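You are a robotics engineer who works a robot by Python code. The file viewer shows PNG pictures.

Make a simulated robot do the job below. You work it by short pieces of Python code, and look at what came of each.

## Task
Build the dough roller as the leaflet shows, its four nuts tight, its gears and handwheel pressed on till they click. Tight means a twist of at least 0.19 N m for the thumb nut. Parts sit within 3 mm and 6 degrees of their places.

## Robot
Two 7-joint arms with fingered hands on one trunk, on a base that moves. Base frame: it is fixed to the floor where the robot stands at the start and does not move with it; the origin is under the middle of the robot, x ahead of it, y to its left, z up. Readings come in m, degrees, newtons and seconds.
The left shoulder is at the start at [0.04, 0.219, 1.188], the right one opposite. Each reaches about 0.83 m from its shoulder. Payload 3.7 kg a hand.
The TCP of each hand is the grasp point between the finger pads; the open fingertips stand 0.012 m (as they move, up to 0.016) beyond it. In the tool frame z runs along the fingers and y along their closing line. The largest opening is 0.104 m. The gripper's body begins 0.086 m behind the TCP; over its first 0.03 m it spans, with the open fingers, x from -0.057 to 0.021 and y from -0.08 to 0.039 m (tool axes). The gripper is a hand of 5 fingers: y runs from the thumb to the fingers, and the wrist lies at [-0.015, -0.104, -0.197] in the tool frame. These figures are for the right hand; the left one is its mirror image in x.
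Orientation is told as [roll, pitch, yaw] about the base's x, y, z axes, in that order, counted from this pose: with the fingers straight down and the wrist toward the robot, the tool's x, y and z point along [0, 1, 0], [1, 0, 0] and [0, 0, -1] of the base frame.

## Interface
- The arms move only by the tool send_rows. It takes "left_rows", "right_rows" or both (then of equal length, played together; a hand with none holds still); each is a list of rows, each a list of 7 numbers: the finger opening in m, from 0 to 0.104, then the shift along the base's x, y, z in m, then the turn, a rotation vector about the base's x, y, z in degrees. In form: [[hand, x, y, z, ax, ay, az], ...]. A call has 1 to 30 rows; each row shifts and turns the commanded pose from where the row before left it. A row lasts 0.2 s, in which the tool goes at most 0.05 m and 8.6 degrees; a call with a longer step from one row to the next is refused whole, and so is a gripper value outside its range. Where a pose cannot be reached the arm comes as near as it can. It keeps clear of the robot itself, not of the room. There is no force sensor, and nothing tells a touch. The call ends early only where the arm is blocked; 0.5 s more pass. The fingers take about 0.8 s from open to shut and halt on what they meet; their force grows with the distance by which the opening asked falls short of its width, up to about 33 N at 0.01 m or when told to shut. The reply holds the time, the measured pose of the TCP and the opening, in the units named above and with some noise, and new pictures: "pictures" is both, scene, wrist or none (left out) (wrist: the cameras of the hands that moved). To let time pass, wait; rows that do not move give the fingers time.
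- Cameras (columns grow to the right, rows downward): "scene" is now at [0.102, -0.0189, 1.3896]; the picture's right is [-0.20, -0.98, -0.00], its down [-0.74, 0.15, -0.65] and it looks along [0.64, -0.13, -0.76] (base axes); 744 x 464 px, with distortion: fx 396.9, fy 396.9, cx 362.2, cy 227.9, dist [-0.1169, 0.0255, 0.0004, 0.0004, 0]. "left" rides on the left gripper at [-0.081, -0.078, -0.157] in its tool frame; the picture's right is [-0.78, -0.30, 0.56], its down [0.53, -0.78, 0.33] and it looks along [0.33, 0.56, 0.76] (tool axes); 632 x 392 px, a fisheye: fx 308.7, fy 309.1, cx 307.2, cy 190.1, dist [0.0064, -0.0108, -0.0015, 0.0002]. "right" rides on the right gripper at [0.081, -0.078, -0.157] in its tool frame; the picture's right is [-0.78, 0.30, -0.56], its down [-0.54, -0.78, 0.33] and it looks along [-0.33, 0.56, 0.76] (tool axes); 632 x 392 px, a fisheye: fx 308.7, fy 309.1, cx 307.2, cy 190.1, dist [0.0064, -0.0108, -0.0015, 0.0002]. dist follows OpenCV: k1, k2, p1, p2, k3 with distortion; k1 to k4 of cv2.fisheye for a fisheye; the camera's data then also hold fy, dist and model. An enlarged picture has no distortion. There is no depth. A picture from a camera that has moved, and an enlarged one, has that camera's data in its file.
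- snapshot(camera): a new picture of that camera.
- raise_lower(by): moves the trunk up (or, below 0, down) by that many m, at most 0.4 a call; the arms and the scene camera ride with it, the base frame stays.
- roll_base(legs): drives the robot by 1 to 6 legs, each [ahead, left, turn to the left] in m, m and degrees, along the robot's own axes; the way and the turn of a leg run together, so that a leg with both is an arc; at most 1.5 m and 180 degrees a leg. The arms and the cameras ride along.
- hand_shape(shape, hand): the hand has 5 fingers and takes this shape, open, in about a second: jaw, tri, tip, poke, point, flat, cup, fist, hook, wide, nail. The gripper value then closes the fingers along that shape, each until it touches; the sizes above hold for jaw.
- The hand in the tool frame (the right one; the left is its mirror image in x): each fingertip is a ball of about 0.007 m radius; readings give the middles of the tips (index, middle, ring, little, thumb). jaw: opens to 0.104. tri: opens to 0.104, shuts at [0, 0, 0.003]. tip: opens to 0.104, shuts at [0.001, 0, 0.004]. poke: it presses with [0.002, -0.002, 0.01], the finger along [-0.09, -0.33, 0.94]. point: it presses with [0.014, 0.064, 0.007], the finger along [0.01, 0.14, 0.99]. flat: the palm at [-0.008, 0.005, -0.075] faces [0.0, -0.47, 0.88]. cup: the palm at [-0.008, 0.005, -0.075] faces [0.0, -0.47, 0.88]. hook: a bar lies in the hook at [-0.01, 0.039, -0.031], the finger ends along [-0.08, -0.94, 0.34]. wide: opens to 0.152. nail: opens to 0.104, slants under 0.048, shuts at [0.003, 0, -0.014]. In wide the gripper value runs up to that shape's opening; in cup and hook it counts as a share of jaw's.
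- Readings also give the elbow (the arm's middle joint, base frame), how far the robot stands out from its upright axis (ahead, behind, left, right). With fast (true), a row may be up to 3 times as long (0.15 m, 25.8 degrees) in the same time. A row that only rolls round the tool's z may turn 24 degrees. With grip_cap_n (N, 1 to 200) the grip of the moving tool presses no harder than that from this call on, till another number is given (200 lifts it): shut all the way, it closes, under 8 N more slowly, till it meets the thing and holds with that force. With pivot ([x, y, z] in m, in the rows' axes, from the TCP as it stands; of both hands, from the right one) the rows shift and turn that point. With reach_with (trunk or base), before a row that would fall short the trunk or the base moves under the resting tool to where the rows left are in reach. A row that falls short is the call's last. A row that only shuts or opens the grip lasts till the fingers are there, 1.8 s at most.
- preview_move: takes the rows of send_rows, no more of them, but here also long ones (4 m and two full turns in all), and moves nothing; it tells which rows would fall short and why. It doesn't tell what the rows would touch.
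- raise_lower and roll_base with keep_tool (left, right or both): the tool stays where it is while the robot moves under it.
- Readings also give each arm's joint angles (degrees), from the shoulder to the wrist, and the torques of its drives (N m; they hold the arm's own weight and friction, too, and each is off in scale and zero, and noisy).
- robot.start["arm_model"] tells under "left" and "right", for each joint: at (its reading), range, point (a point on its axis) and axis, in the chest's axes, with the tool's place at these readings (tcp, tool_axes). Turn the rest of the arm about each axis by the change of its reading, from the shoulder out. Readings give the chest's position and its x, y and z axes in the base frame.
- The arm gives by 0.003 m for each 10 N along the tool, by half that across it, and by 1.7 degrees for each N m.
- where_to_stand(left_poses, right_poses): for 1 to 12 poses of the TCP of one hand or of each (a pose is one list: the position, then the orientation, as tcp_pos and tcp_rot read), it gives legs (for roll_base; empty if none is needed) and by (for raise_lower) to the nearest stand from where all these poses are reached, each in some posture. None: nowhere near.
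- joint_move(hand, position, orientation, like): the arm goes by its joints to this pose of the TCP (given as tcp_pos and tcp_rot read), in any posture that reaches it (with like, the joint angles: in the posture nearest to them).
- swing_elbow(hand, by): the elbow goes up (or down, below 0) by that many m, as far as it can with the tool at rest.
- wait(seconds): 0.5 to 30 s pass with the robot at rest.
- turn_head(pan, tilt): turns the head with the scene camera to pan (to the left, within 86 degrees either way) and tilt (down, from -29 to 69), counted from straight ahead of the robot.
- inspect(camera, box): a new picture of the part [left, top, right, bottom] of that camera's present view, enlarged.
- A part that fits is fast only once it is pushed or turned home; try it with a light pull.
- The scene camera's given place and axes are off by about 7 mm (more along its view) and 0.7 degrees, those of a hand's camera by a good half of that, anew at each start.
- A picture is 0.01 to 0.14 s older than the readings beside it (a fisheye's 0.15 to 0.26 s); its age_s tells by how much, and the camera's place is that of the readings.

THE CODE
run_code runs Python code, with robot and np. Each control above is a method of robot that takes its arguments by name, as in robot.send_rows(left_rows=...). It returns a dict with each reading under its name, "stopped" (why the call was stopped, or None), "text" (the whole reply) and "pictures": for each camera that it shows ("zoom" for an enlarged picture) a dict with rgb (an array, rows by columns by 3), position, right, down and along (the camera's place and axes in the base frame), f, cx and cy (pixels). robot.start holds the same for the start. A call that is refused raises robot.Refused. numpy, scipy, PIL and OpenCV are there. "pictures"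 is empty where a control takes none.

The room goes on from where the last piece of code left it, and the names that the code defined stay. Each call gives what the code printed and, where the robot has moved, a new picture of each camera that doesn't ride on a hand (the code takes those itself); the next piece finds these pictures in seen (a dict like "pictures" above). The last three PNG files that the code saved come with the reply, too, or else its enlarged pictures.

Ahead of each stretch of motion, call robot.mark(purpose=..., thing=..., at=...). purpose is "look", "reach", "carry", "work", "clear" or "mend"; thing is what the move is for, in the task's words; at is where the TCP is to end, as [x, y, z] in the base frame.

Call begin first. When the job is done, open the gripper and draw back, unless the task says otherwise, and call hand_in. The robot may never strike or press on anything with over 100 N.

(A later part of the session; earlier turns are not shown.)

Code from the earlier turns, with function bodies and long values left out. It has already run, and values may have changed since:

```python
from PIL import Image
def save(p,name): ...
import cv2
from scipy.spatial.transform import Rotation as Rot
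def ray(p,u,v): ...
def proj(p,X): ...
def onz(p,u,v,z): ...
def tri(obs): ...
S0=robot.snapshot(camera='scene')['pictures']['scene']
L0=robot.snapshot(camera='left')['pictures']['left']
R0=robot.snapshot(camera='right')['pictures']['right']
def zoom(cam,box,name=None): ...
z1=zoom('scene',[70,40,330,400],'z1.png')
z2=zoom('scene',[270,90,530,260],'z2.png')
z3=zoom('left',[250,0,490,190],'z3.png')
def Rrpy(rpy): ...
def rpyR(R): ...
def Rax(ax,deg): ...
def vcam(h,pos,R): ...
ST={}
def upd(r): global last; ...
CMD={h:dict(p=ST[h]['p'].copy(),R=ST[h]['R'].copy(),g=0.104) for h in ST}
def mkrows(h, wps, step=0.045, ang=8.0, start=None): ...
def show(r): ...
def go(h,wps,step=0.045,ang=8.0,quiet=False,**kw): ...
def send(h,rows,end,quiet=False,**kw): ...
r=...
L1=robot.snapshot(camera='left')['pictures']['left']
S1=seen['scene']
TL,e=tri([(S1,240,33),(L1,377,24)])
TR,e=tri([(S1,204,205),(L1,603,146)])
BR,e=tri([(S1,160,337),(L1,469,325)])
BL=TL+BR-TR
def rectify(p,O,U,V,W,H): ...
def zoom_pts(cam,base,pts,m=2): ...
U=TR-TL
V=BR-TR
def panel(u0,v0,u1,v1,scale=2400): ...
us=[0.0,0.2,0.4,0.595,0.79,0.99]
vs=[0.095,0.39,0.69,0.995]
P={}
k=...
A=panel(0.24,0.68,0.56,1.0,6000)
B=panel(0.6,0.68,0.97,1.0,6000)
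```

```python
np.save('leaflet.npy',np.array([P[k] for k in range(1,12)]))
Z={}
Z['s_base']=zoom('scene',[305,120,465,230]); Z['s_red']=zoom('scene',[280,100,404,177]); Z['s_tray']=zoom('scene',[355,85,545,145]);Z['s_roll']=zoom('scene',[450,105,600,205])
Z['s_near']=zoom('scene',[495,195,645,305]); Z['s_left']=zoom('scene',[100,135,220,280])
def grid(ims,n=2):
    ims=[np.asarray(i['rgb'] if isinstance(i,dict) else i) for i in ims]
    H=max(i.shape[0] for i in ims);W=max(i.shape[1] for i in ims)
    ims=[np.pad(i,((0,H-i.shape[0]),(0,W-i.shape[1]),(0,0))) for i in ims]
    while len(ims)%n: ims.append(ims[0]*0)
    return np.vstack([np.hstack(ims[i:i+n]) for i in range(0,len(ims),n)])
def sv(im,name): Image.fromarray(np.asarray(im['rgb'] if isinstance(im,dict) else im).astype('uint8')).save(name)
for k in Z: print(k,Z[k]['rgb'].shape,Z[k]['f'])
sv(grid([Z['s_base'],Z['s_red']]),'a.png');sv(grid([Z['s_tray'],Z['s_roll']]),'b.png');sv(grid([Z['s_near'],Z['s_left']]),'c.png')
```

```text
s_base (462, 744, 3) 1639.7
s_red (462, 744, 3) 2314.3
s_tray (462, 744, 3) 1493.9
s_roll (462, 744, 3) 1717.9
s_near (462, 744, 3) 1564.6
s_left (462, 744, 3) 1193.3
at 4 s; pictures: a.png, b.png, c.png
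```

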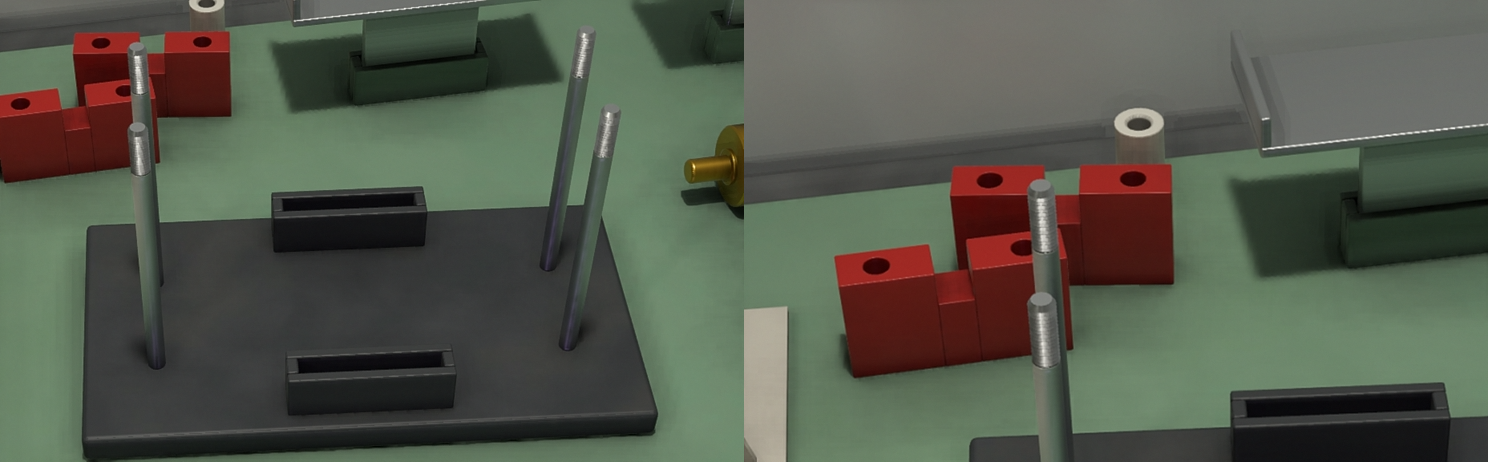

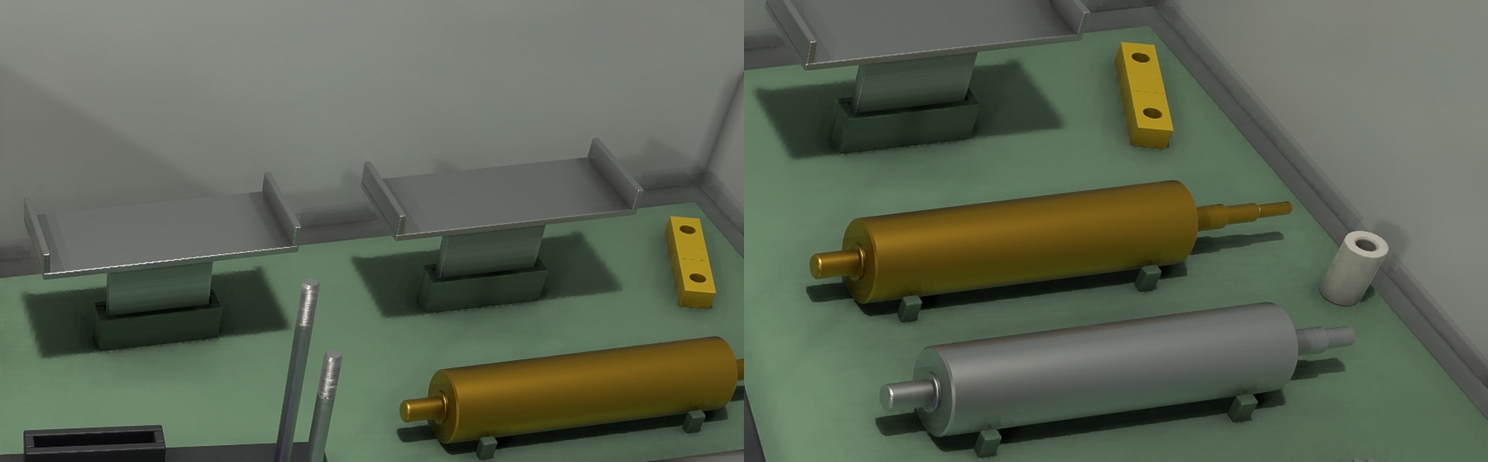

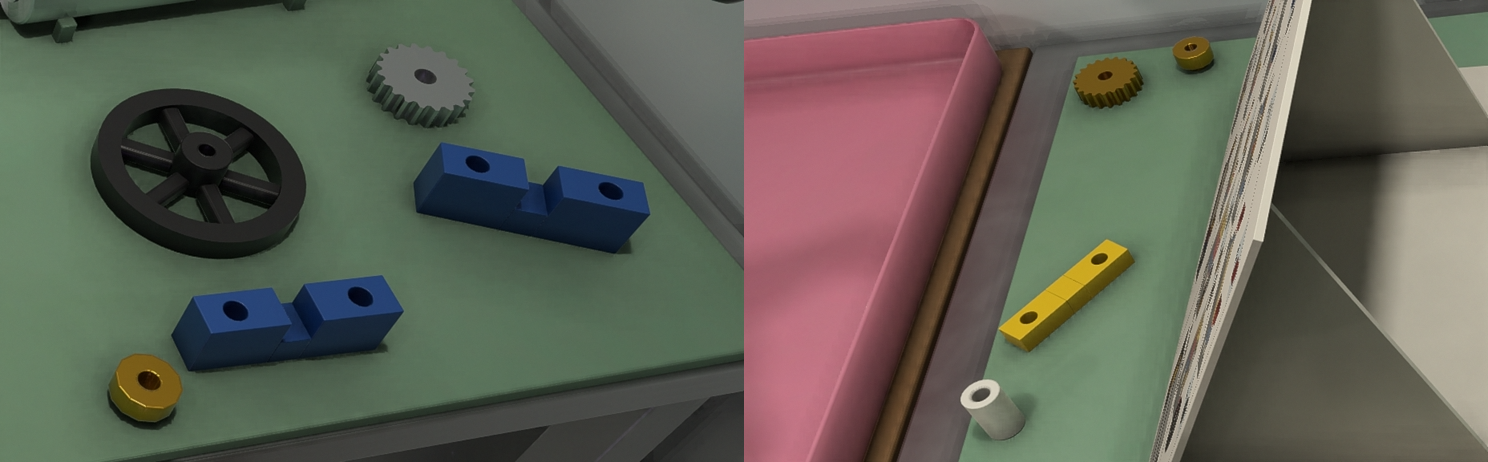

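```python
import time
print('nut behind?',onz(L0,265,124,0.865))
zt=0.85
for n,(u,v,h) in dict(sp_mid=(312,258,.03),sp_far=(346,120,.03),sp_right=(581,157,.03),sp_left=(118,258,.03),nutNL=(125,351,.014),nutFL=(182,148,.014),nutNR=(520,288,.014),gearG=(156,157,.01),gearS=(585,212,.01),
   yL=(144,224,.01),yR=(533,121,.01),blue1=(553,268,.022),blue2=(610,237,.022),red1=(313,143,.04),red2=(333,129,.04),rollG=(506,153,.024),rollS=(526,183,.024),wheel=(534,232,.02),tray1=(398,113,.06),tray2=(486,104,.06)).items():
    print(n,onz(S1,u,v,zt+h))
for nm,h,pose in [('sp_far','right',[0.85,-0.15,0.88,0,0,0]),('nutFL','left',[0.85,0.24,0.86,0,0,0]),('sp_right','right',[0.68,-0.57,0.88,0,0,0]),('yR','right',[0.81,-0.56,0.86,0,0,0]),('post','left',[0.65,-0.07,0.99,0,0,0]),('post','right',[0.65,-0.07,0.99,0,0,0]),('sp_left','left',[0.55,0.31,0.87,0,0,0])]:
    print(nm,h,robot.where_to_stand(**{h+'_poses':[pose]})['text'])
R1=robot.snapshot(camera='right')['pictures']['right']
a=zoom('left',[240,120,330,200]); b=zoom('right',[330,0,632,260]); c=zoom('left',[480,0,632,392])
sv(grid([a,b,c],3),'a.png')
```

```text
nut behind? [0.8481 0.1082 0.865 ]
sp_mid [ 0.4884 -0.0107  0.88  ]
sp_far [ 0.8571 -0.1288  0.88  ]
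sp_right [ 0.6394 -0.5938  0.88  ]
sp_left [0.5496 0.3109 0.88  ]
nutNL [0.3851 0.2777 0.864 ]
nutFL [0.8542 0.2395 0.864 ]
nutNR [ 0.3769 -0.3252  0.864 ]
gearG [0.8405 0.2966 0.86  ]
gearS [ 0.5089 -0.5298  0.86  ]
yL [0.6402 0.2891 0.86  ]
yR [ 0.8049 -0.5736  0.86  ]
blue1 [ 0.3965 -0.3922  0.872 ]
blue2 [ 0.4356 -0.5307  0.872 ]
red1 [ 0.7738 -0.0458  0.89  ]
red2 [ 0.8144 -0.0935  0.89  ]
rollG [ 0.6859 -0.441   0.874 ]
rollS [ 0.5918 -0.44    0.874 ]
wheel [ 0.4756 -0.3984  0.87  ]
tray1 [ 0.8176 -0.2373  0.91  ]
tray2 [ 0.819  -0.4444  0.91  ]
sp_far right legs: [[0.225, 0.0, 0.0]]
by: -0.1
nutFL left legs: [[0.225, 0.0, 0.0]]
by: -0.1
sp_right right legs: [[0.15, -0.15, 0.0]]
by: 0.0
yR right legs: [[0.225, -0.225, 0.0]]
by: 0.0
post left legs: [[0.075, -0.075, 0.0]]
by: 0.0
post right legs: [[0.075, 0.0, 0.0]]
by: 0.0
sp_left left legs: []
by: 0.0
at 4 s; pictures: scene, a.png
```

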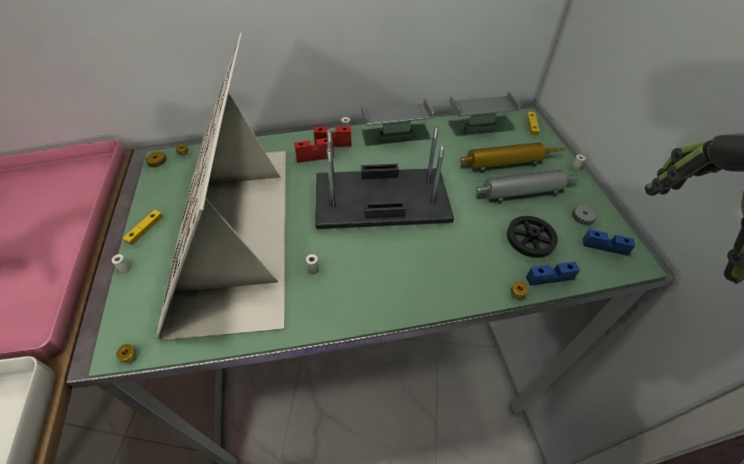

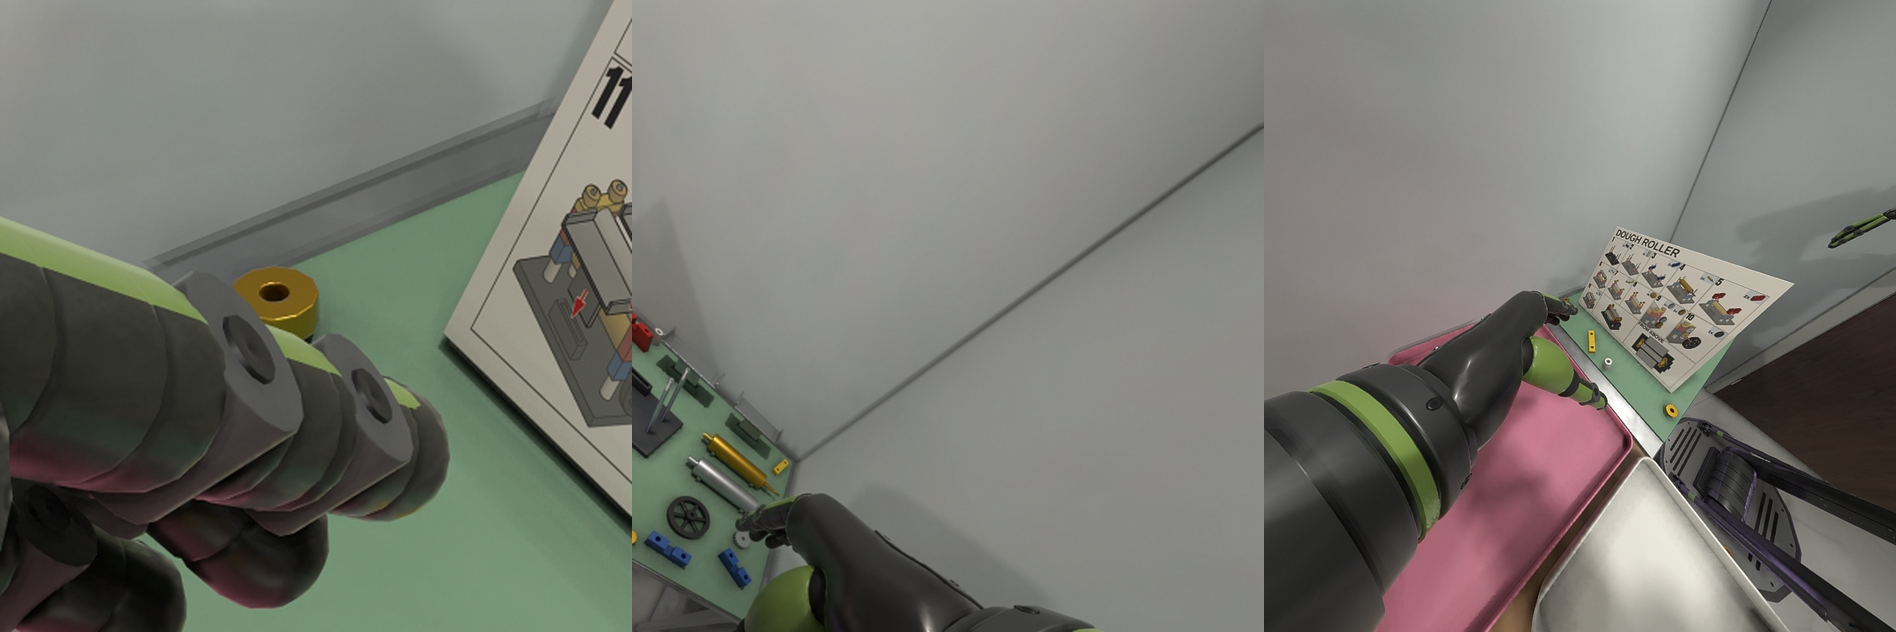

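```python
lib=r'''
import numpy as np, cv2
from scipy.optimize import least_squares
from scipy.ndimage import gaussian_filter, map_coordinates, gaussian_filter1d
DEL={'scene':np.zeros(6),'left':np.zeros(6),'right':np.zeros(6)}   # mount corrections: t(m), r(rad) in camera axes
VID=[0]
def axes(p): return np.stack([p['right'],p['down'],p['along']],1)
def ortho(A):
    u,s,v=np.linalg.svd(A); return u@v
def snap(cam):
    p=dict(robot.snapshot(camera=cam)['pictures'][cam]); tag(p,cam,p); return p
def tag(p,cam,base,st=None):
    p['cam']=cam; p['B']=ortho(axes(base)); p['view']=(cam,round(last['t'],2)); p['st']=st or {h:dict(p=ST[h]['p'].copy(),R=ST[h]['R'].copy(),g=ST[h]['g']) for h in ST}
    p['stand']=STAND[0]
    return p
STAND=[0]
def cor(p,d=None):
    d=DEL[p['cam']] if d is None else d
    B=p['B']; Rc=B@Rot.from_rotvec(d[3:]).as_matrix()@B.T
    q=dict(p); q['position']=np.array(p['position'])+B@d[:3]
    A=Rc@ortho(axes(p)); q['right'],q['down'],q['along']=A[:,0],A[:,1],A[:,2]
    return q
def zoomat(cam,X,rad,base=None):
    # enlarged picture round the world point X, rad = half size in m
    base=base or snap(cam); c=cor(base); uv=proj(c,X); dist=np.linalg.norm(np.array(X)-c['position'])
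    H,W=base['rgb'].shape[:2]; s=base['f']*rad/dist
    sx,sy=(s*W/H,s) if cam=='scene' else (s,s)
    box=[max(0,uv[0]-sx),max(0,uv[1]-sy),min(W,uv[0]+sx),min(H,uv[1]+sy)]
    p=dict(robot.inspect(camera=cam,box=[int(round(b)) for b in box])['pictures']['zoom']); tag(p,cam,base); return p
def inview(base,X,m=10):
    c=cor(base); uv=proj(c,X); H,W=base['rgb'].shape[:2]
    return (np.array(X)-c['position'])@c['along']>0 and m<uv[0]<W-m and m<uv[1]<H-m
# ---------- primitives (object frame) ----------
def Box(c,h,solid=True,edges=True,only=None): return dict(k='box',c=np.array(c,float),h=np.array(h,float),solid=solid,edges=edges,only=only)
def Cyl(c,ax,r,h,rims=(1,1),sil=True,solid=True): return dict(k='cyl',c=np.array(c,float),ax=ax,r=r,h=h,rims=rims,sil=sil,solid=solid)
def Ring(c,ax,r): return dict(k='ring',c=np.array(c,float),ax=ax,r=r,solid=False)
def Seg(a,b): return dict(k='seg',a=np.array(a,float),b=np.array(b,float),solid=False)
E3=np.eye(3)
def samples(prims,o,n=14):
    Xs=[];Ts=[]; fr=(np.arange(n)+.5)/n*0.9+0.05
    for q in prims:
        if q['k']=='box' and q['edges']:
            for i in range(3):
                j,k=(i+1)%3,(i+2)%3
                for a in(-1,1):
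                    for b in(-1,1):
                        m=q['c']+a*q['h'][j]*E3[j]+b*q['h'][k]*E3[k]
                        if q['only'] is not None and not q['only'](i,m-q['c']): continue
                        Xs.append(m+np.outer(2*fr-1,q['h'][i]*E3[i])); Ts.append(np.tile(E3[i],(n,1)))
        elif q['k'] in('cyl','ring'):
            i=q['ax']; e1,e2,e3=E3[(i+1)%3],E3[(i+2)%3],E3[i]
            th=np.arange(3*n)*2*np.pi/(3*n); C=np.outer(np.cos(th),e1)+np.outer(np.sin(th),e2); T=np.outer(-np.sin(th),e1)+np.outer(np.cos(th),e2)
            if q['k']=='ring': Xs.append(q['c']+q['r']*C);Ts.append(T); continue
            for s,on in zip((-1,1),q['rims']):
                if on: Xs.append(q['c']+s*q['h']*e3+q['r']*C);Ts.append(T)
            if q['sil']:
                v=o-q['c']; a=np.arctan2(v@e2,v@e1); D=np.hypot(v@e1,v@e2); b=np.arccos(min(1,q['r']/D))
                for s in(-1,1):
                    m=q['c']+q['r']*(np.cos(a+s*b)*e1+np.sin(a+s*b)*e2)
                    Xs.append(m+np.outer(2*fr-1,q['h']*e3)); Ts.append(np.tile(e3,(n,1)))
        elif q['k']=='seg':
            d=q['b']-q['a']; Xs.append(q['a']+np.outer(fr,d)); Ts.append(np.tile(d/np.linalg.norm(d),(n,1)))
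    return np.vstack(Xs),np.vstack(Ts)
def hidden(prims,o,X,eps=0.0003):
    # o, X in the object frame
    D=X-o; hid=np.zeros(len(X),bool)
    with np.errstate(all='ignore'):
      for q in prims:
        if not q['solid']: continue
        oo=o-q['c']
        if q['k']=='box':
            h=q['h']-eps; t1=(-h-oo)/D; t2=(h-oo)/D
            lo=np.minimum(t1,t2).max(1); hi=np.maximum(t1,t2).min(1)
        else:
            i=q['ax']; j,k=(i+1)%3,(i+2)%3; r=q['r']-eps; h=q['h']-eps
            a=D[:,j]**2+D[:,k]**2; b=D[:,j]*oo[j]+D[:,k]*oo[k]; c=oo[j]**2+oo[k]**2-r*r; ds=b*b-a*c
            s=np.sqrt(np.maximum(ds,0)); t1=(-h-oo[i])/D[:,i]; t2=(h-oo[i])/D[:,i]
            lo=np.maximum((-b-s)/a,np.minimum(t1,t2)); hi=np.where(ds>0,np.minimum((-b+s)/a,np.maximum(t1,t2)),-1)
        hid|=(lo<hi)&(lo<1)&(hi>0)
    return hid
def wsamp(obj,o,n=14):
    prims,t,R=obj; X,T=samples(prims,R.T@(o-t),n); return X@R.T+t,T@R.T
def prep(p):
    if 'sm' not in p:
        im=np.sqrt(np.asarray(p['rgb']).astype(np.float32)/255+0.01)*255
        p['sm']=[gaussian_filter(im[...,c],1.0) for c in range(3)]
    return p['sm']
def measure(p,c,obj,occ,rng,n=14,thr=1.5,mask=None):
    o=c['position']; X,T=wsamp(obj,o,n); vis=np.ones(len(X),bool)
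    for pr,t,R in [obj]+list(occ): vis&=~hidden(pr,R.T@(o-t),(X-t)@R)
    uv=proj(c,X); tv=proj(c,X+T*1e-4)-uv; L=np.linalg.norm(tv,axis=1); tv/=np.maximum(L[:,None],1e-9); nv=np.stack([-tv[:,1],tv[:,0]],1)
    H,W=p['rgb'].shape[:2]
    vis&=(uv[:,0]>4)&(uv[:,0]<W-5)&(uv[:,1]>4)&(uv[:,1]<H-5)&((X-o)@c['along']>0)
    mask=mask if mask is not None else p.get('mask')
    if mask is not None:
        vis&=~mask[np.clip(uv[:,1].round().astype(int),0,H-1),np.clip(uv[:,0].round().astype(int),0,W-1)]
    idx=np.where(vis)[0]
    if len(idx)==0: return idx,np.zeros((0,2)),np.zeros((0,2)),uv[idx]
    pxm=c['f']/np.linalg.norm(X.mean(0)-o); rp=max(2.5,rng*pxm)
    s=np.arange(-rp-1,rp+1.01,0.5); sm=prep(p); G=0
    P=uv[idx,None,None,:]+s[None,:,None,None]*nv[idx,None,None,:]+np.array([-1.5,0,1.5])[None,None,:,None]*tv[idx,None,None,:]
    for ch in sm:
        v=map_coordinates(ch,[P[...,1],P[...,0]],order=1,mode='nearest').mean(2)
        G=G+(np.gradient(v,0.5,axis=1))**2
    G=np.sqrt(G/3); pk=np.zeros_like(G,bool); pk[:,1:-1]=(G[:,1:-1]>=G[:,:-2])&(G[:,1:-1]>G[:,2:])
    sc=G*pk*np.exp(-0.5*(s/(0.7*rp))**2); k=sc.argmax(1); ii=np.arange(len(idx)); ok=(G[ii,k]>thr)&(sc[ii,k]>0); k=np.clip(k,1,len(s)-2)
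    a,b,cc=G[ii,k-1],G[ii,k],G[ii,k+1]; den=a-2*b+cc; off=s[k]+0.5*np.where(den<-1e-6,0.5*(a-cc)/np.minimum(den,-1e-6),0)
    return idx[ok],(uv[idx]+off[:,None]*nv[idx])[ok],nv[idx][ok],uv[idx]
def fit(build,x0,pics,sig,rngs=(0.003,0.0015,0.0008,0.0005),camf=None,occ=(),n=14,thr=1.5,pairs=None,verbose=True,ws=0.0003):
    # build(x)-> list of objects (prims,t,R); sig: prior sigma of x; camf(x,p)-> corrected camera
    x0=np.array(x0,float); sig=np.array(sig,float); x=x0.copy(); camf=camf or (lambda x,p:cor(p))
    for rng in rngs:
        objs=build(x); M=[]
        for ip,p in enumerate(pics):
            c=camf(x,p)
            for io,ob in enumerate(objs):
                if pairs is not None and not pairs(ip,io): continue
                idx,e,nv,_=measure(p,c,ob,[q for j,q in enumerate(objs) if j!=io]+list(occ),rng,n,thr)
                if len(idx)>3: M.append((ip,io,idx,e,nv,np.linalg.norm(ob[1]-c['position'])/c['f']))
        def raw(z):
            x=x0+z*sig; objs=build(x); cs={}; out=[]
            for ip,io,idx,e,nv,mpp in M:
                if ip not in cs: cs[ip]=camf(x,pics[ip])
                c=cs[ip]; X,_=wsamp(objs[io],c['position'],n)
                out.append(((proj(c,X[idx])-e)*nv).sum(1)*mpp)
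            return np.concatenate(out)
        sc=max(rng/4,0.00015)
        def res(z):
            r=raw(z); return np.concatenate([np.sign(r)*sc*np.sqrt(np.log1p((r/sc)**2))/ws/2,z])
        sol=least_squares(res,(x-x0)/sig,diff_step=None,x_scale=1.0,max_nfev=12,jac=lambda z:numjac(res,z))
        x=x0+sol.x*sig
    r=raw(sol.x); sd=np.sqrt(np.diag(np.linalg.inv(sol.jac.T@sol.jac)))*sig
    if verbose: print('fit: n',len(r),'median mm %.3f'%(np.median(abs(r))*1e3))
    fit.sd=sd; fit.M=M
    return x
def numjac(f,z,h=1e-3):
    f0=f(z); return np.stack([(f(z+h*e)-f0)/h for e in np.eye(len(z))],1)
def overlay(p,objs,c=None,occ=(),n=14,col=(255,0,255),up=1):
    c=c or cor(p); im=np.asarray(p['rgb']).copy()
    if up!=1: im=cv2.resize(im,None,fx=up,fy=up,interpolation=cv2.INTER_CUBIC)
    for io,ob in enumerate(objs):
        o=c['position']; X,T=wsamp(ob,o,n); vis=(X-o)@c['along']>0
        for pr,t,R in list(objs)+list(occ): vis&=~hidden(pr,R.T@(o-t),(X-t)@R)
        if vis.sum()<2: continue
        for u,v in proj(c,X[vis]):
            if abs(u)<5000 and abs(v)<5000: cv2.circle(im,(int(round(((u+.5)*up-.5)*8)),int(round(((v+.5)*up-.5)*8))),7,col,-1,cv2.LINE_AA,3)
    return im
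def Rz(d): return Rax('z',d)
'''
open('lib.py','w').write(lib); exec(lib)
Sb=snap('scene'); Lb=snap('left'); Rb=snap('right')
Pb={}
Pb['s_plate']=zoomat('scene',[0.625,-0.16,0.91],0.10,Sb)
Pb['r_plate']=zoomat('right',[0.61,-0.19,0.89],0.13,Rb)
Pb['r_near']=zoomat('right',[0.43,-0.40,0.86],0.12,Rb)
Pb['r_roll']=zoomat('right',[0.66,-0.45,0.87],0.15,Rb)
Pb['l_sp']=zoomat('left',[0.59,0.30,0.865],0.08,Lb)
for k,p in Pb.items(): print(k,p['f'],p['position'],p['along'],p['cx'],p['cy'])
print(Rb['position'],Rb['along'],R1['position'])
sv(grid([Pb['r_plate'],Pb['r_near'],Pb['r_roll'],Pb['l_sp']]),'a.png'); sv(Pb['s_plate'],'b.png')
```

```text
s_plate 1652.1 [ 0.1021 -0.0156  1.392 ] [ 0.6405 -0.1278 -0.7572] 279.0 453.0
r_plate 966.2 [ 0.2039 -0.3198  1.2706] [ 0.5545 -0.335  -0.7618] 761.3 841.8
r_near 1135.3 [ 0.2039 -0.3198  1.2706] [ 0.5545 -0.335  -0.7618] 582.7 307.7
r_roll 1173.0 [ 0.2039 -0.3198  1.2706] [ 0.5545 -0.335  -0.7618] 287.8 639.7
l_sp 1650.6 [0.433  0.5049 1.2467] [ 0.563  -0.4504 -0.6929] 79.1 -90.9
[ 0.2039 -0.3198  1.2706] [ 0.5545 -0.335  -0.7618] [ 0.2039 -0.3198  1.2706]
at 4 s; pictures: a.png, b.png
```

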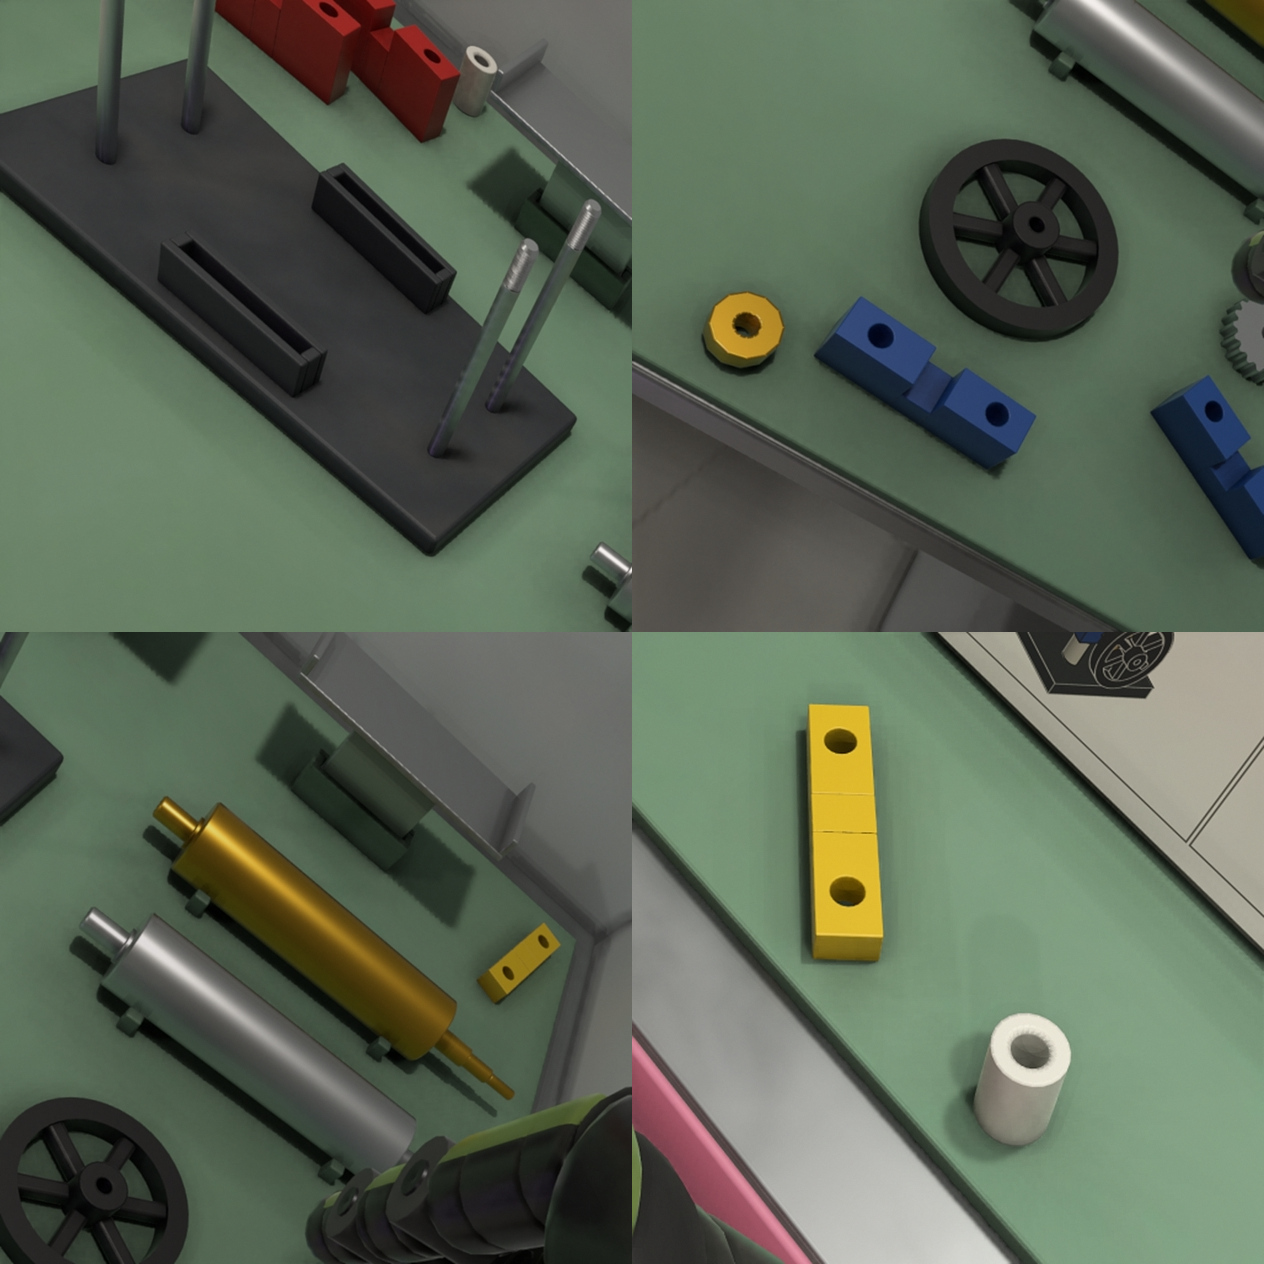

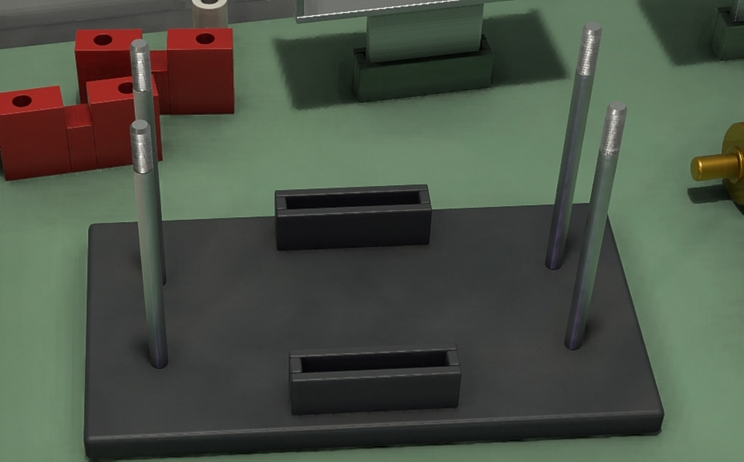

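```python
st0={h:dict(p=np.array(robot.start[h+'_tcp_pos']),R=Rrpy(robot.start[h+'_tcp_rot']),g=.104) for h in('left','right')}
for p,c,b in((z3,'left',L0),(z2,'scene',S0),(z1,'scene',S0),(L0,'left',L0),(R0,'right',R0),(S0,'scene',S0)): tag(p,c,b,st0); p['view']=(c,0.0)
for k in Z: tag(Z[k],'scene',Sb)
tag(L1,'left',Lb);tag(S1,'scene',Sb)
obs={'tNL':[(Pb['s_plate'],140,125),(z3,166,420)],'tFL':[(Pb['s_plate'],140,44),(z3,153,371)],
'tNR':[(Pb['s_plate'],617.5,106),(z3,426,257),(Pb['r_plate'],529,245)],'tFR':[(Pb['s_plate'],592.5,27),(z3,391,209),(Pb['r_plate'],592,206)],
'fNL':[(Pb['s_plate'],158.5,363),(z3,243,498),(Pb['r_plate'],106,156)],'fFL':[(z3,227,454),(Pb['r_plate'],192,125)],
'fNR':[(Pb['s_plate'],574,344),(z3,459,381),(Pb['r_plate'],437,450)],'fFR':[(Pb['s_plate'],553,264),(z3,428,337),(Pb['r_plate'],496,405)],
'cNL':[(Pb['s_plate'],85,441),(z3,227,552)],'cNR':[(Pb['s_plate'],664,413),(z3,536,402),(Pb['r_plate'],430,541)],'cFR':[(z3,447,283),(Pb['r_plate'],577,417)],'cFL':[(Pb['s_plate'],90,225),(Pb['r_plate'],200,57)],
'sp':[(Pb['l_sp'],1029.5-632,1050-632),(Z['s_left'],980.5-744,393)],'yh1':[(Pb['l_sp'],840.5-632,741-632),(Z['s_left'],1099-744,259)],'yh2':[(Pb['l_sp'],847.5-632,891-632),(Z['s_left'],1028.5-744,317.5)],
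'b1a':[(Pb['r_near'],880.5-632,335),(Z['s_near'],236,311)],'b1b':[(Pb['r_near'],996.5-632,413.5),(Z['s_near'],360.5,296.5)],'nut':[(Pb['r_near'],747-632,325),(Z['s_near'],149,380)],'wh':[(Pb['r_near'],1037-632,224.5),(Z['s_near'],206.5,150)],
'yr1':[(Pb['r_roll'],543.5,941-632),(Z['s_roll'],1140-744,57.5)],'yr2':[(Pb['r_roll'],508,973-632),(Z['s_roll'],1152.5-744,113)],
'spf':[(Pb['r_plate'],481,59),(Z['s_red'],1139-744,123),(z3,196,289)],
'TL':[(S1,240,33),(L1,377,24)],'TR':[(S1,204,205),(L1,603,146)]}
names=list(obs); X0=np.array([tri(obs[k])[0] for k in names])
cams=['scene','left','right']; sigD=np.array([.004,.004,.006]+[np.radians(.45)]*3+([.0025]*3+[np.radians(.27)]*3)*2)
def res(z):
    D=z[:18]*sigD; X=X0+z[18:].reshape(-1,3)*0.001; out=[z[:18]]
    for k,x in zip(names,X):
        for p,u,v in obs[k]:
            i=cams.index(p['cam']); c=cor(p,D[6*i:6*i+6]); out.append((proj(c,x)-[u,v])/1.0)
    return np.concatenate(out)
sol=least_squares(res,np.zeros(18+X0.size),loss='soft_l1')
D=sol.x[:18]*sigD; X=X0+sol.x[18:].reshape(-1,3)*0.001
for i,c in enumerate(cams): DEL[c]=D[6*i:6*i+6]; print(c,D[6*i:6*i+3]*1000,np.degrees(D[6*i+3:6*i+6]))
PT=dict(zip(names,X))
for k in names: print(k,PT[k],np.round([np.linalg.norm(proj(cor(p),PT[k])-[u,v]) for p,u,v in obs[k]],1))
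n=np.linalg.norm
print(n(PT['fNL']-PT['fNR']),n(PT['fNR']-PT['fFR']),n(PT['cNL']-PT['cNR']),n(PT['cNR']-PT['cFR']),n(PT['b1a']-PT['b1b']),n(PT['yh1']-PT['yh2']))
```

```text
scene [ 2.5325  0.2632 -6.6259] [ 0.1045 -0.2997 -0.051 ]
left [-0.013  -0.1156  5.3237] [ 0.1774  0.1376 -0.4277]
right [ 0.3463  0.0427 -1.2405] [ 0.1395 -0.1007  0.0865]
tNL [ 0.6094 -0.0612  0.9993] [0.3 0.7]
tFL [ 0.6615 -0.0685  0.999 ] [0.3 0.6]
tNR [ 0.5873 -0.2463  0.9972] [0.3 0.5 0.1]
tFR [ 0.6395 -0.2531  0.9971] [0.3 0.9 0.7]
fNL [ 0.612  -0.0609  0.8652] [0.3 0.7 0.1]
fFL [ 0.6658 -0.0675  0.8651] [0.7 0.3]
fNR [ 0.589  -0.247   0.8645] [1.8 0.7 0.9]
fFR [ 0.6428 -0.2538  0.8637] [1.9 1.3 2.3]
cNL [ 0.5818 -0.0235  0.8541] [0.2 0.3]
cNR [ 0.5374 -0.2715  0.866 ] [2.4 0.9 1.9]
cFR [ 0.679  -0.2908  0.8633] [0.8 0.5]
cFL [ 0.7127 -0.0419  0.8631] [0.3 0.4]
sp [0.5432 0.3133 0.887 ] [0.1 0.2]
yh1 [0.652  0.2773 0.8688] [0.2 0.3]
yh2 [0.6112 0.3097 0.8691] [0.1 0.3]
b1a [ 0.3939 -0.369   0.8761] [0.3 0.3]
b1b [ 0.391  -0.4222  0.8755] [0.2 0.2]
nut [ 0.377  -0.3279  0.8626] [0.9 1.1]
wh [ 0.4806 -0.4037  0.868 ] [0.2 0.2]
yr1 [ 0.8276 -0.5809  0.8649] [0. 0.]
yr2 [ 0.7784 -0.5629  0.8647] [0.1 0.1]
spf [ 0.8587 -0.1256  0.8834] [1.2 0.9 0.6]
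TL [0.8043 0.0593 1.1226] [0. 0.]
TR [0.3886 0.0852 1.1226] [0.8 1.2]
0.18755062661759286 0.05423031831414309 0.25225104293864314 0.1429547398649423 0.05323128708116397 0.05212154558004868
at 4 s; pictures: none, as the robot has not moved
```

```python
tag(a,'left',Lb);tag(b,'right',Rb);tag(c if isinstance(c,dict) and 'rgb' in c and c['rgb'].shape[0]==632 else a,'left',Lb)
def vline(obs):
    A=[];B=[]
    for p,u,v in obs:
        o,d=ray(cor(p),u,v); nn=np.array([-d[1],d[0]])/np.hypot(d[0],d[1]); A.append(nn);B.append(nn@o[:2])
    A=np.array(A);B=np.array(B); x=np.linalg.lstsq(A,B,rcond=None)[0]; return x,A@x-B
print(vline([(S1,571,0),(S1,540,88),(b,795-632,460),(b,1263-632,125),(L1,480,0),(L1,469,58)]))
w1=zoomat('scene',[0.86,-0.58,0.86],0.08,Sb); w2=zoomat('scene',[0.36,-0.6,0.85],0.08,Sb); w3=zoomat('scene',[0.87,0.28,0.85],0.08,Sb); w4=zoomat('right',[0.85,-0.6,0.86],0.08,Rb)
sv(grid([w1,w2,w3,w4]),'a.png')
rows,_=mkrows('left',[((0.55,0.32,1.0),Rrpy((0,0,0)),None)])
r=robot.preview_move(left_rows=rows); print(r.keys())
```

```text
(array([ 0.3603, -0.0477]), array([ 0.1368,  0.1359, -0.2399,  0.1829, -0.2816, -0.2783]))
dict_keys(['stopped', 'text', 'every row is in reach', 'left fingertips at the last pose, as now bent (base frame)', 'pictures'])
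at 4 s; pictures: scene, a.png
```

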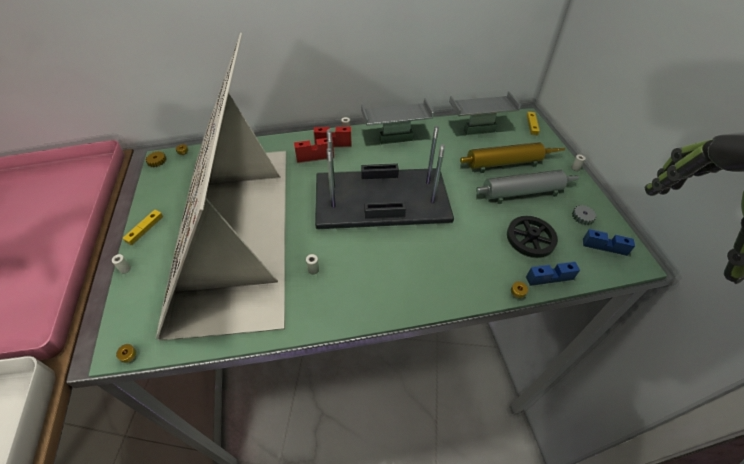

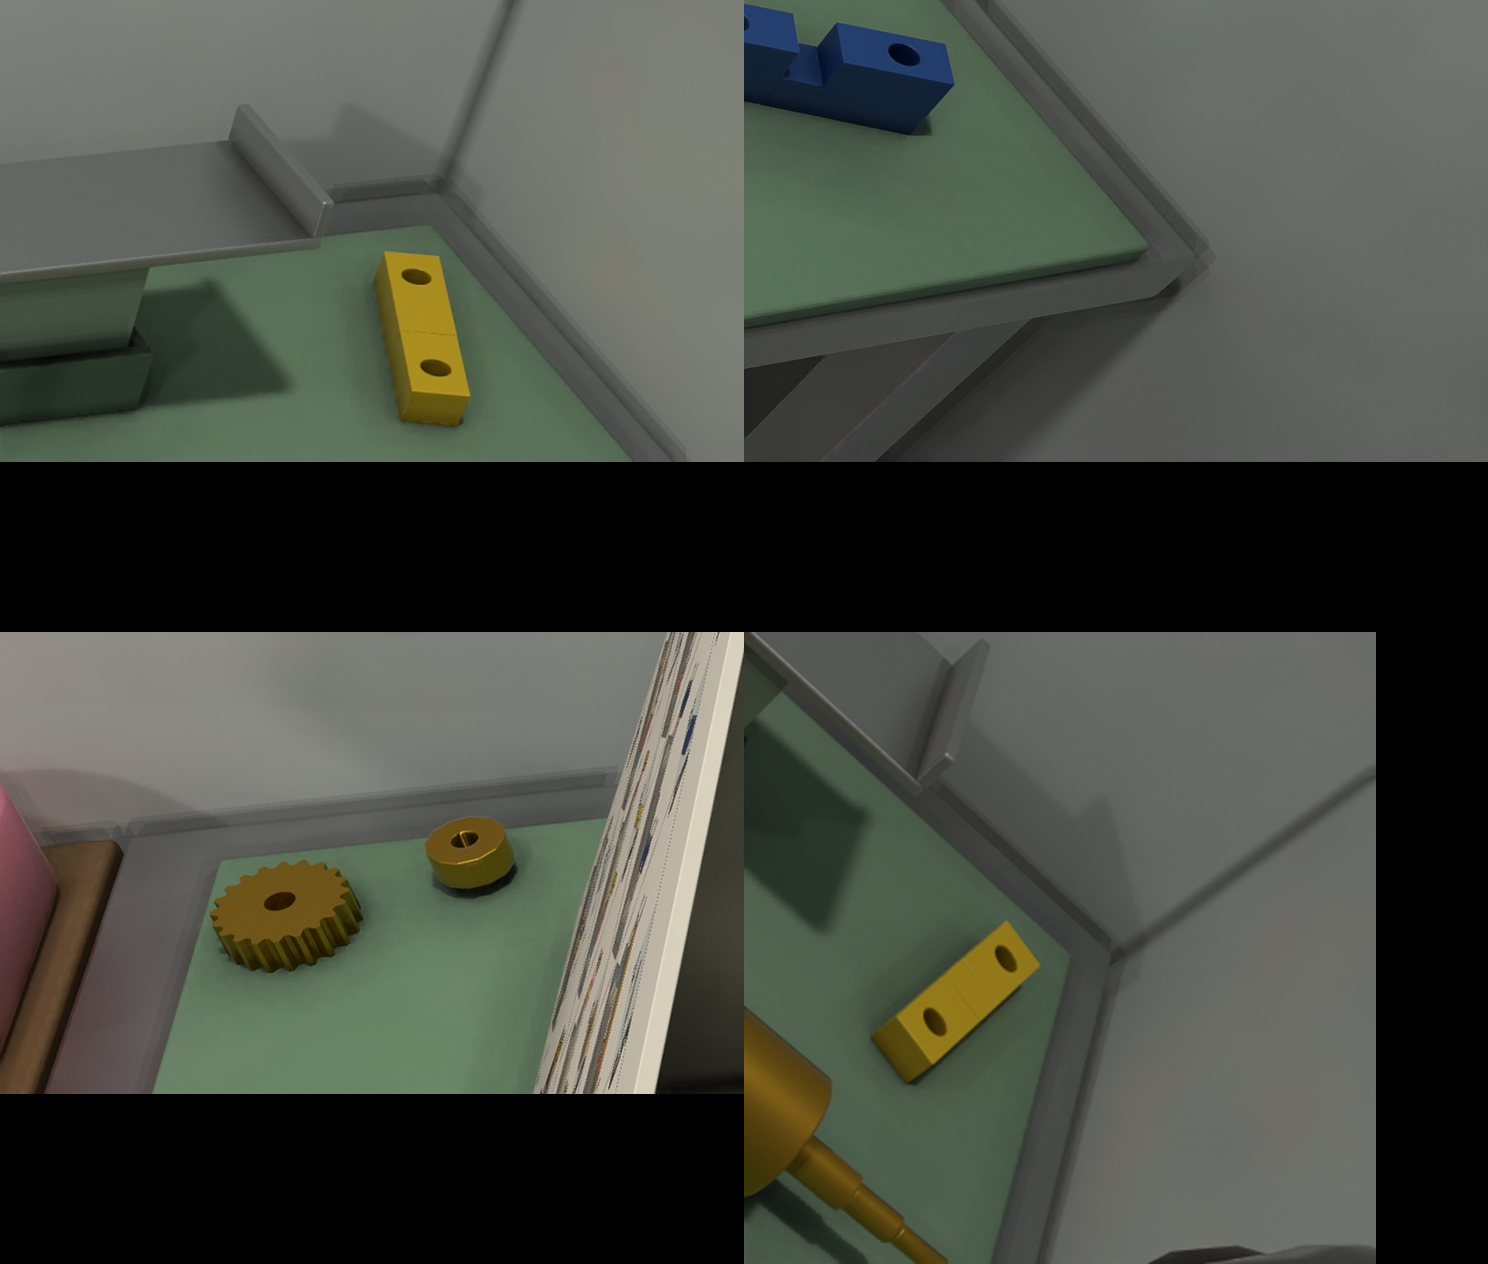

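```python
print(vline([(w1,515,0),(w1,450,170),(w4,1370-744,774-632),(w4,1140-744,944-632),(L1,480,0),(L1,469,58)]))
def T(*o): return tri([(cor(p),u,v) for p,u,v in o])
print('mat corner',T((w1,430,226),(w4,1070-744,956-632)))
print('table corner',T((w1,438,194),(w4,1110-744,960-632)))
zt=0.852
for nm,p,u,v,z in [('mat NR',w2,1147-744,245,zt),('tab NR',w2,1200-744,258,zt-.005),('mat FL',w3,222,860-632,zt),('tab FL',w3,130,837-632,zt-.005),('tab far',w3,610,783-632,zt-.005),('mat far',w3,600,818-632,zt),('nutFL',w3,464,839-632,zt+.013),('gear',w3,279,901-632,zt+.01),('floor wall',S1,545,463,0),('floor wall',S1,497,345,0),('leg foot',S1,517,410,0),('floor back',S1,300,352,0),('leg foot L',S1,218,460,0)]:
    print(nm,onz(cor(p),u,v,z))
f1=zoomat('scene',[0.4,-0.6,0.1],0.4,Sb); f2=zoom('right',[0,130,330,392]); f3=zoom('left',[400,250,632,392]);
sv(grid([f1,f2,f3],3),'a.png')
```

```text
(array([ 0.9079, -0.6406]), array([ 0.0004,  0.    , -0.0006,  0.0004, -0.0044,  0.0042]))
mat corner (array([ 0.8711, -0.6128,  0.8533]), [0.00018008226933645895, 0.0001800822693364419])
table corner (array([ 0.907 , -0.6389,  0.8406]), [0.0007268162058999587, 0.0007268162058998193])
mat NR [ 0.3494 -0.6069  0.852 ]
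tab NR [ 0.344  -0.6255  0.847 ]
mat FL [0.8841 0.3339 0.852 ]
tab FL [0.911  0.3705 0.847 ]
tab far [0.9105 0.2099 0.847 ]
mat far [0.8831 0.2098 0.852 ]
nutFL [0.8614 0.248  0.865 ]
gear [0.8434 0.3054 0.862 ]
floor wall [ 0.1925 -0.6289  0.    ]
floor wall [ 0.6129 -0.6316  0.    ]
leg foot [ 0.3716 -0.6072  0.    ]
floor back [0.7324 0.0982 0.    ]
leg foot L [0.4075 0.3984 0.    ]
at 4 s; pictures: none, as the robot has not moved
```

View /workdir/runs/start0/a.png

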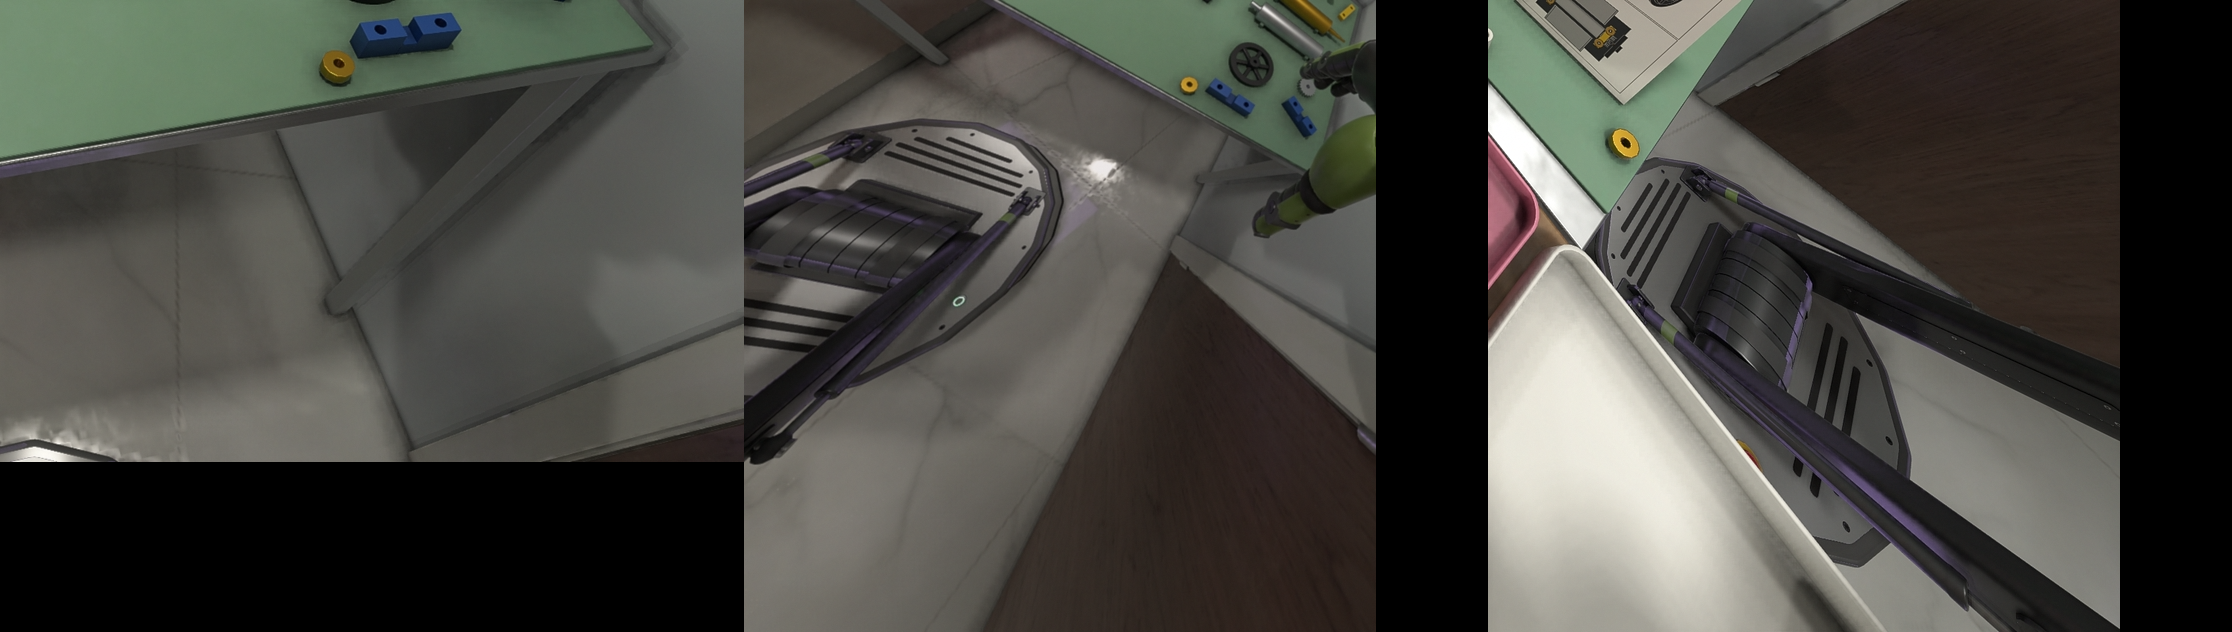

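```python
g1=zoom('right',[200,250,480,392]); g2=zoom('scene',[630,110,744,300]); g3=zoom('left',[560,40,632,160]); g4=zoom('left',[0,100,400,392])
for p,c,bb in((g1,'right',Rb),(g2,'scene',Sb),(g3,'left',Lb),(g4,'left',Lb)): tag(p,c,bb)
sv(grid([g1,g2,g3,g4]),'a.png')
```

```text
at 4 s; pictures: a.png
```

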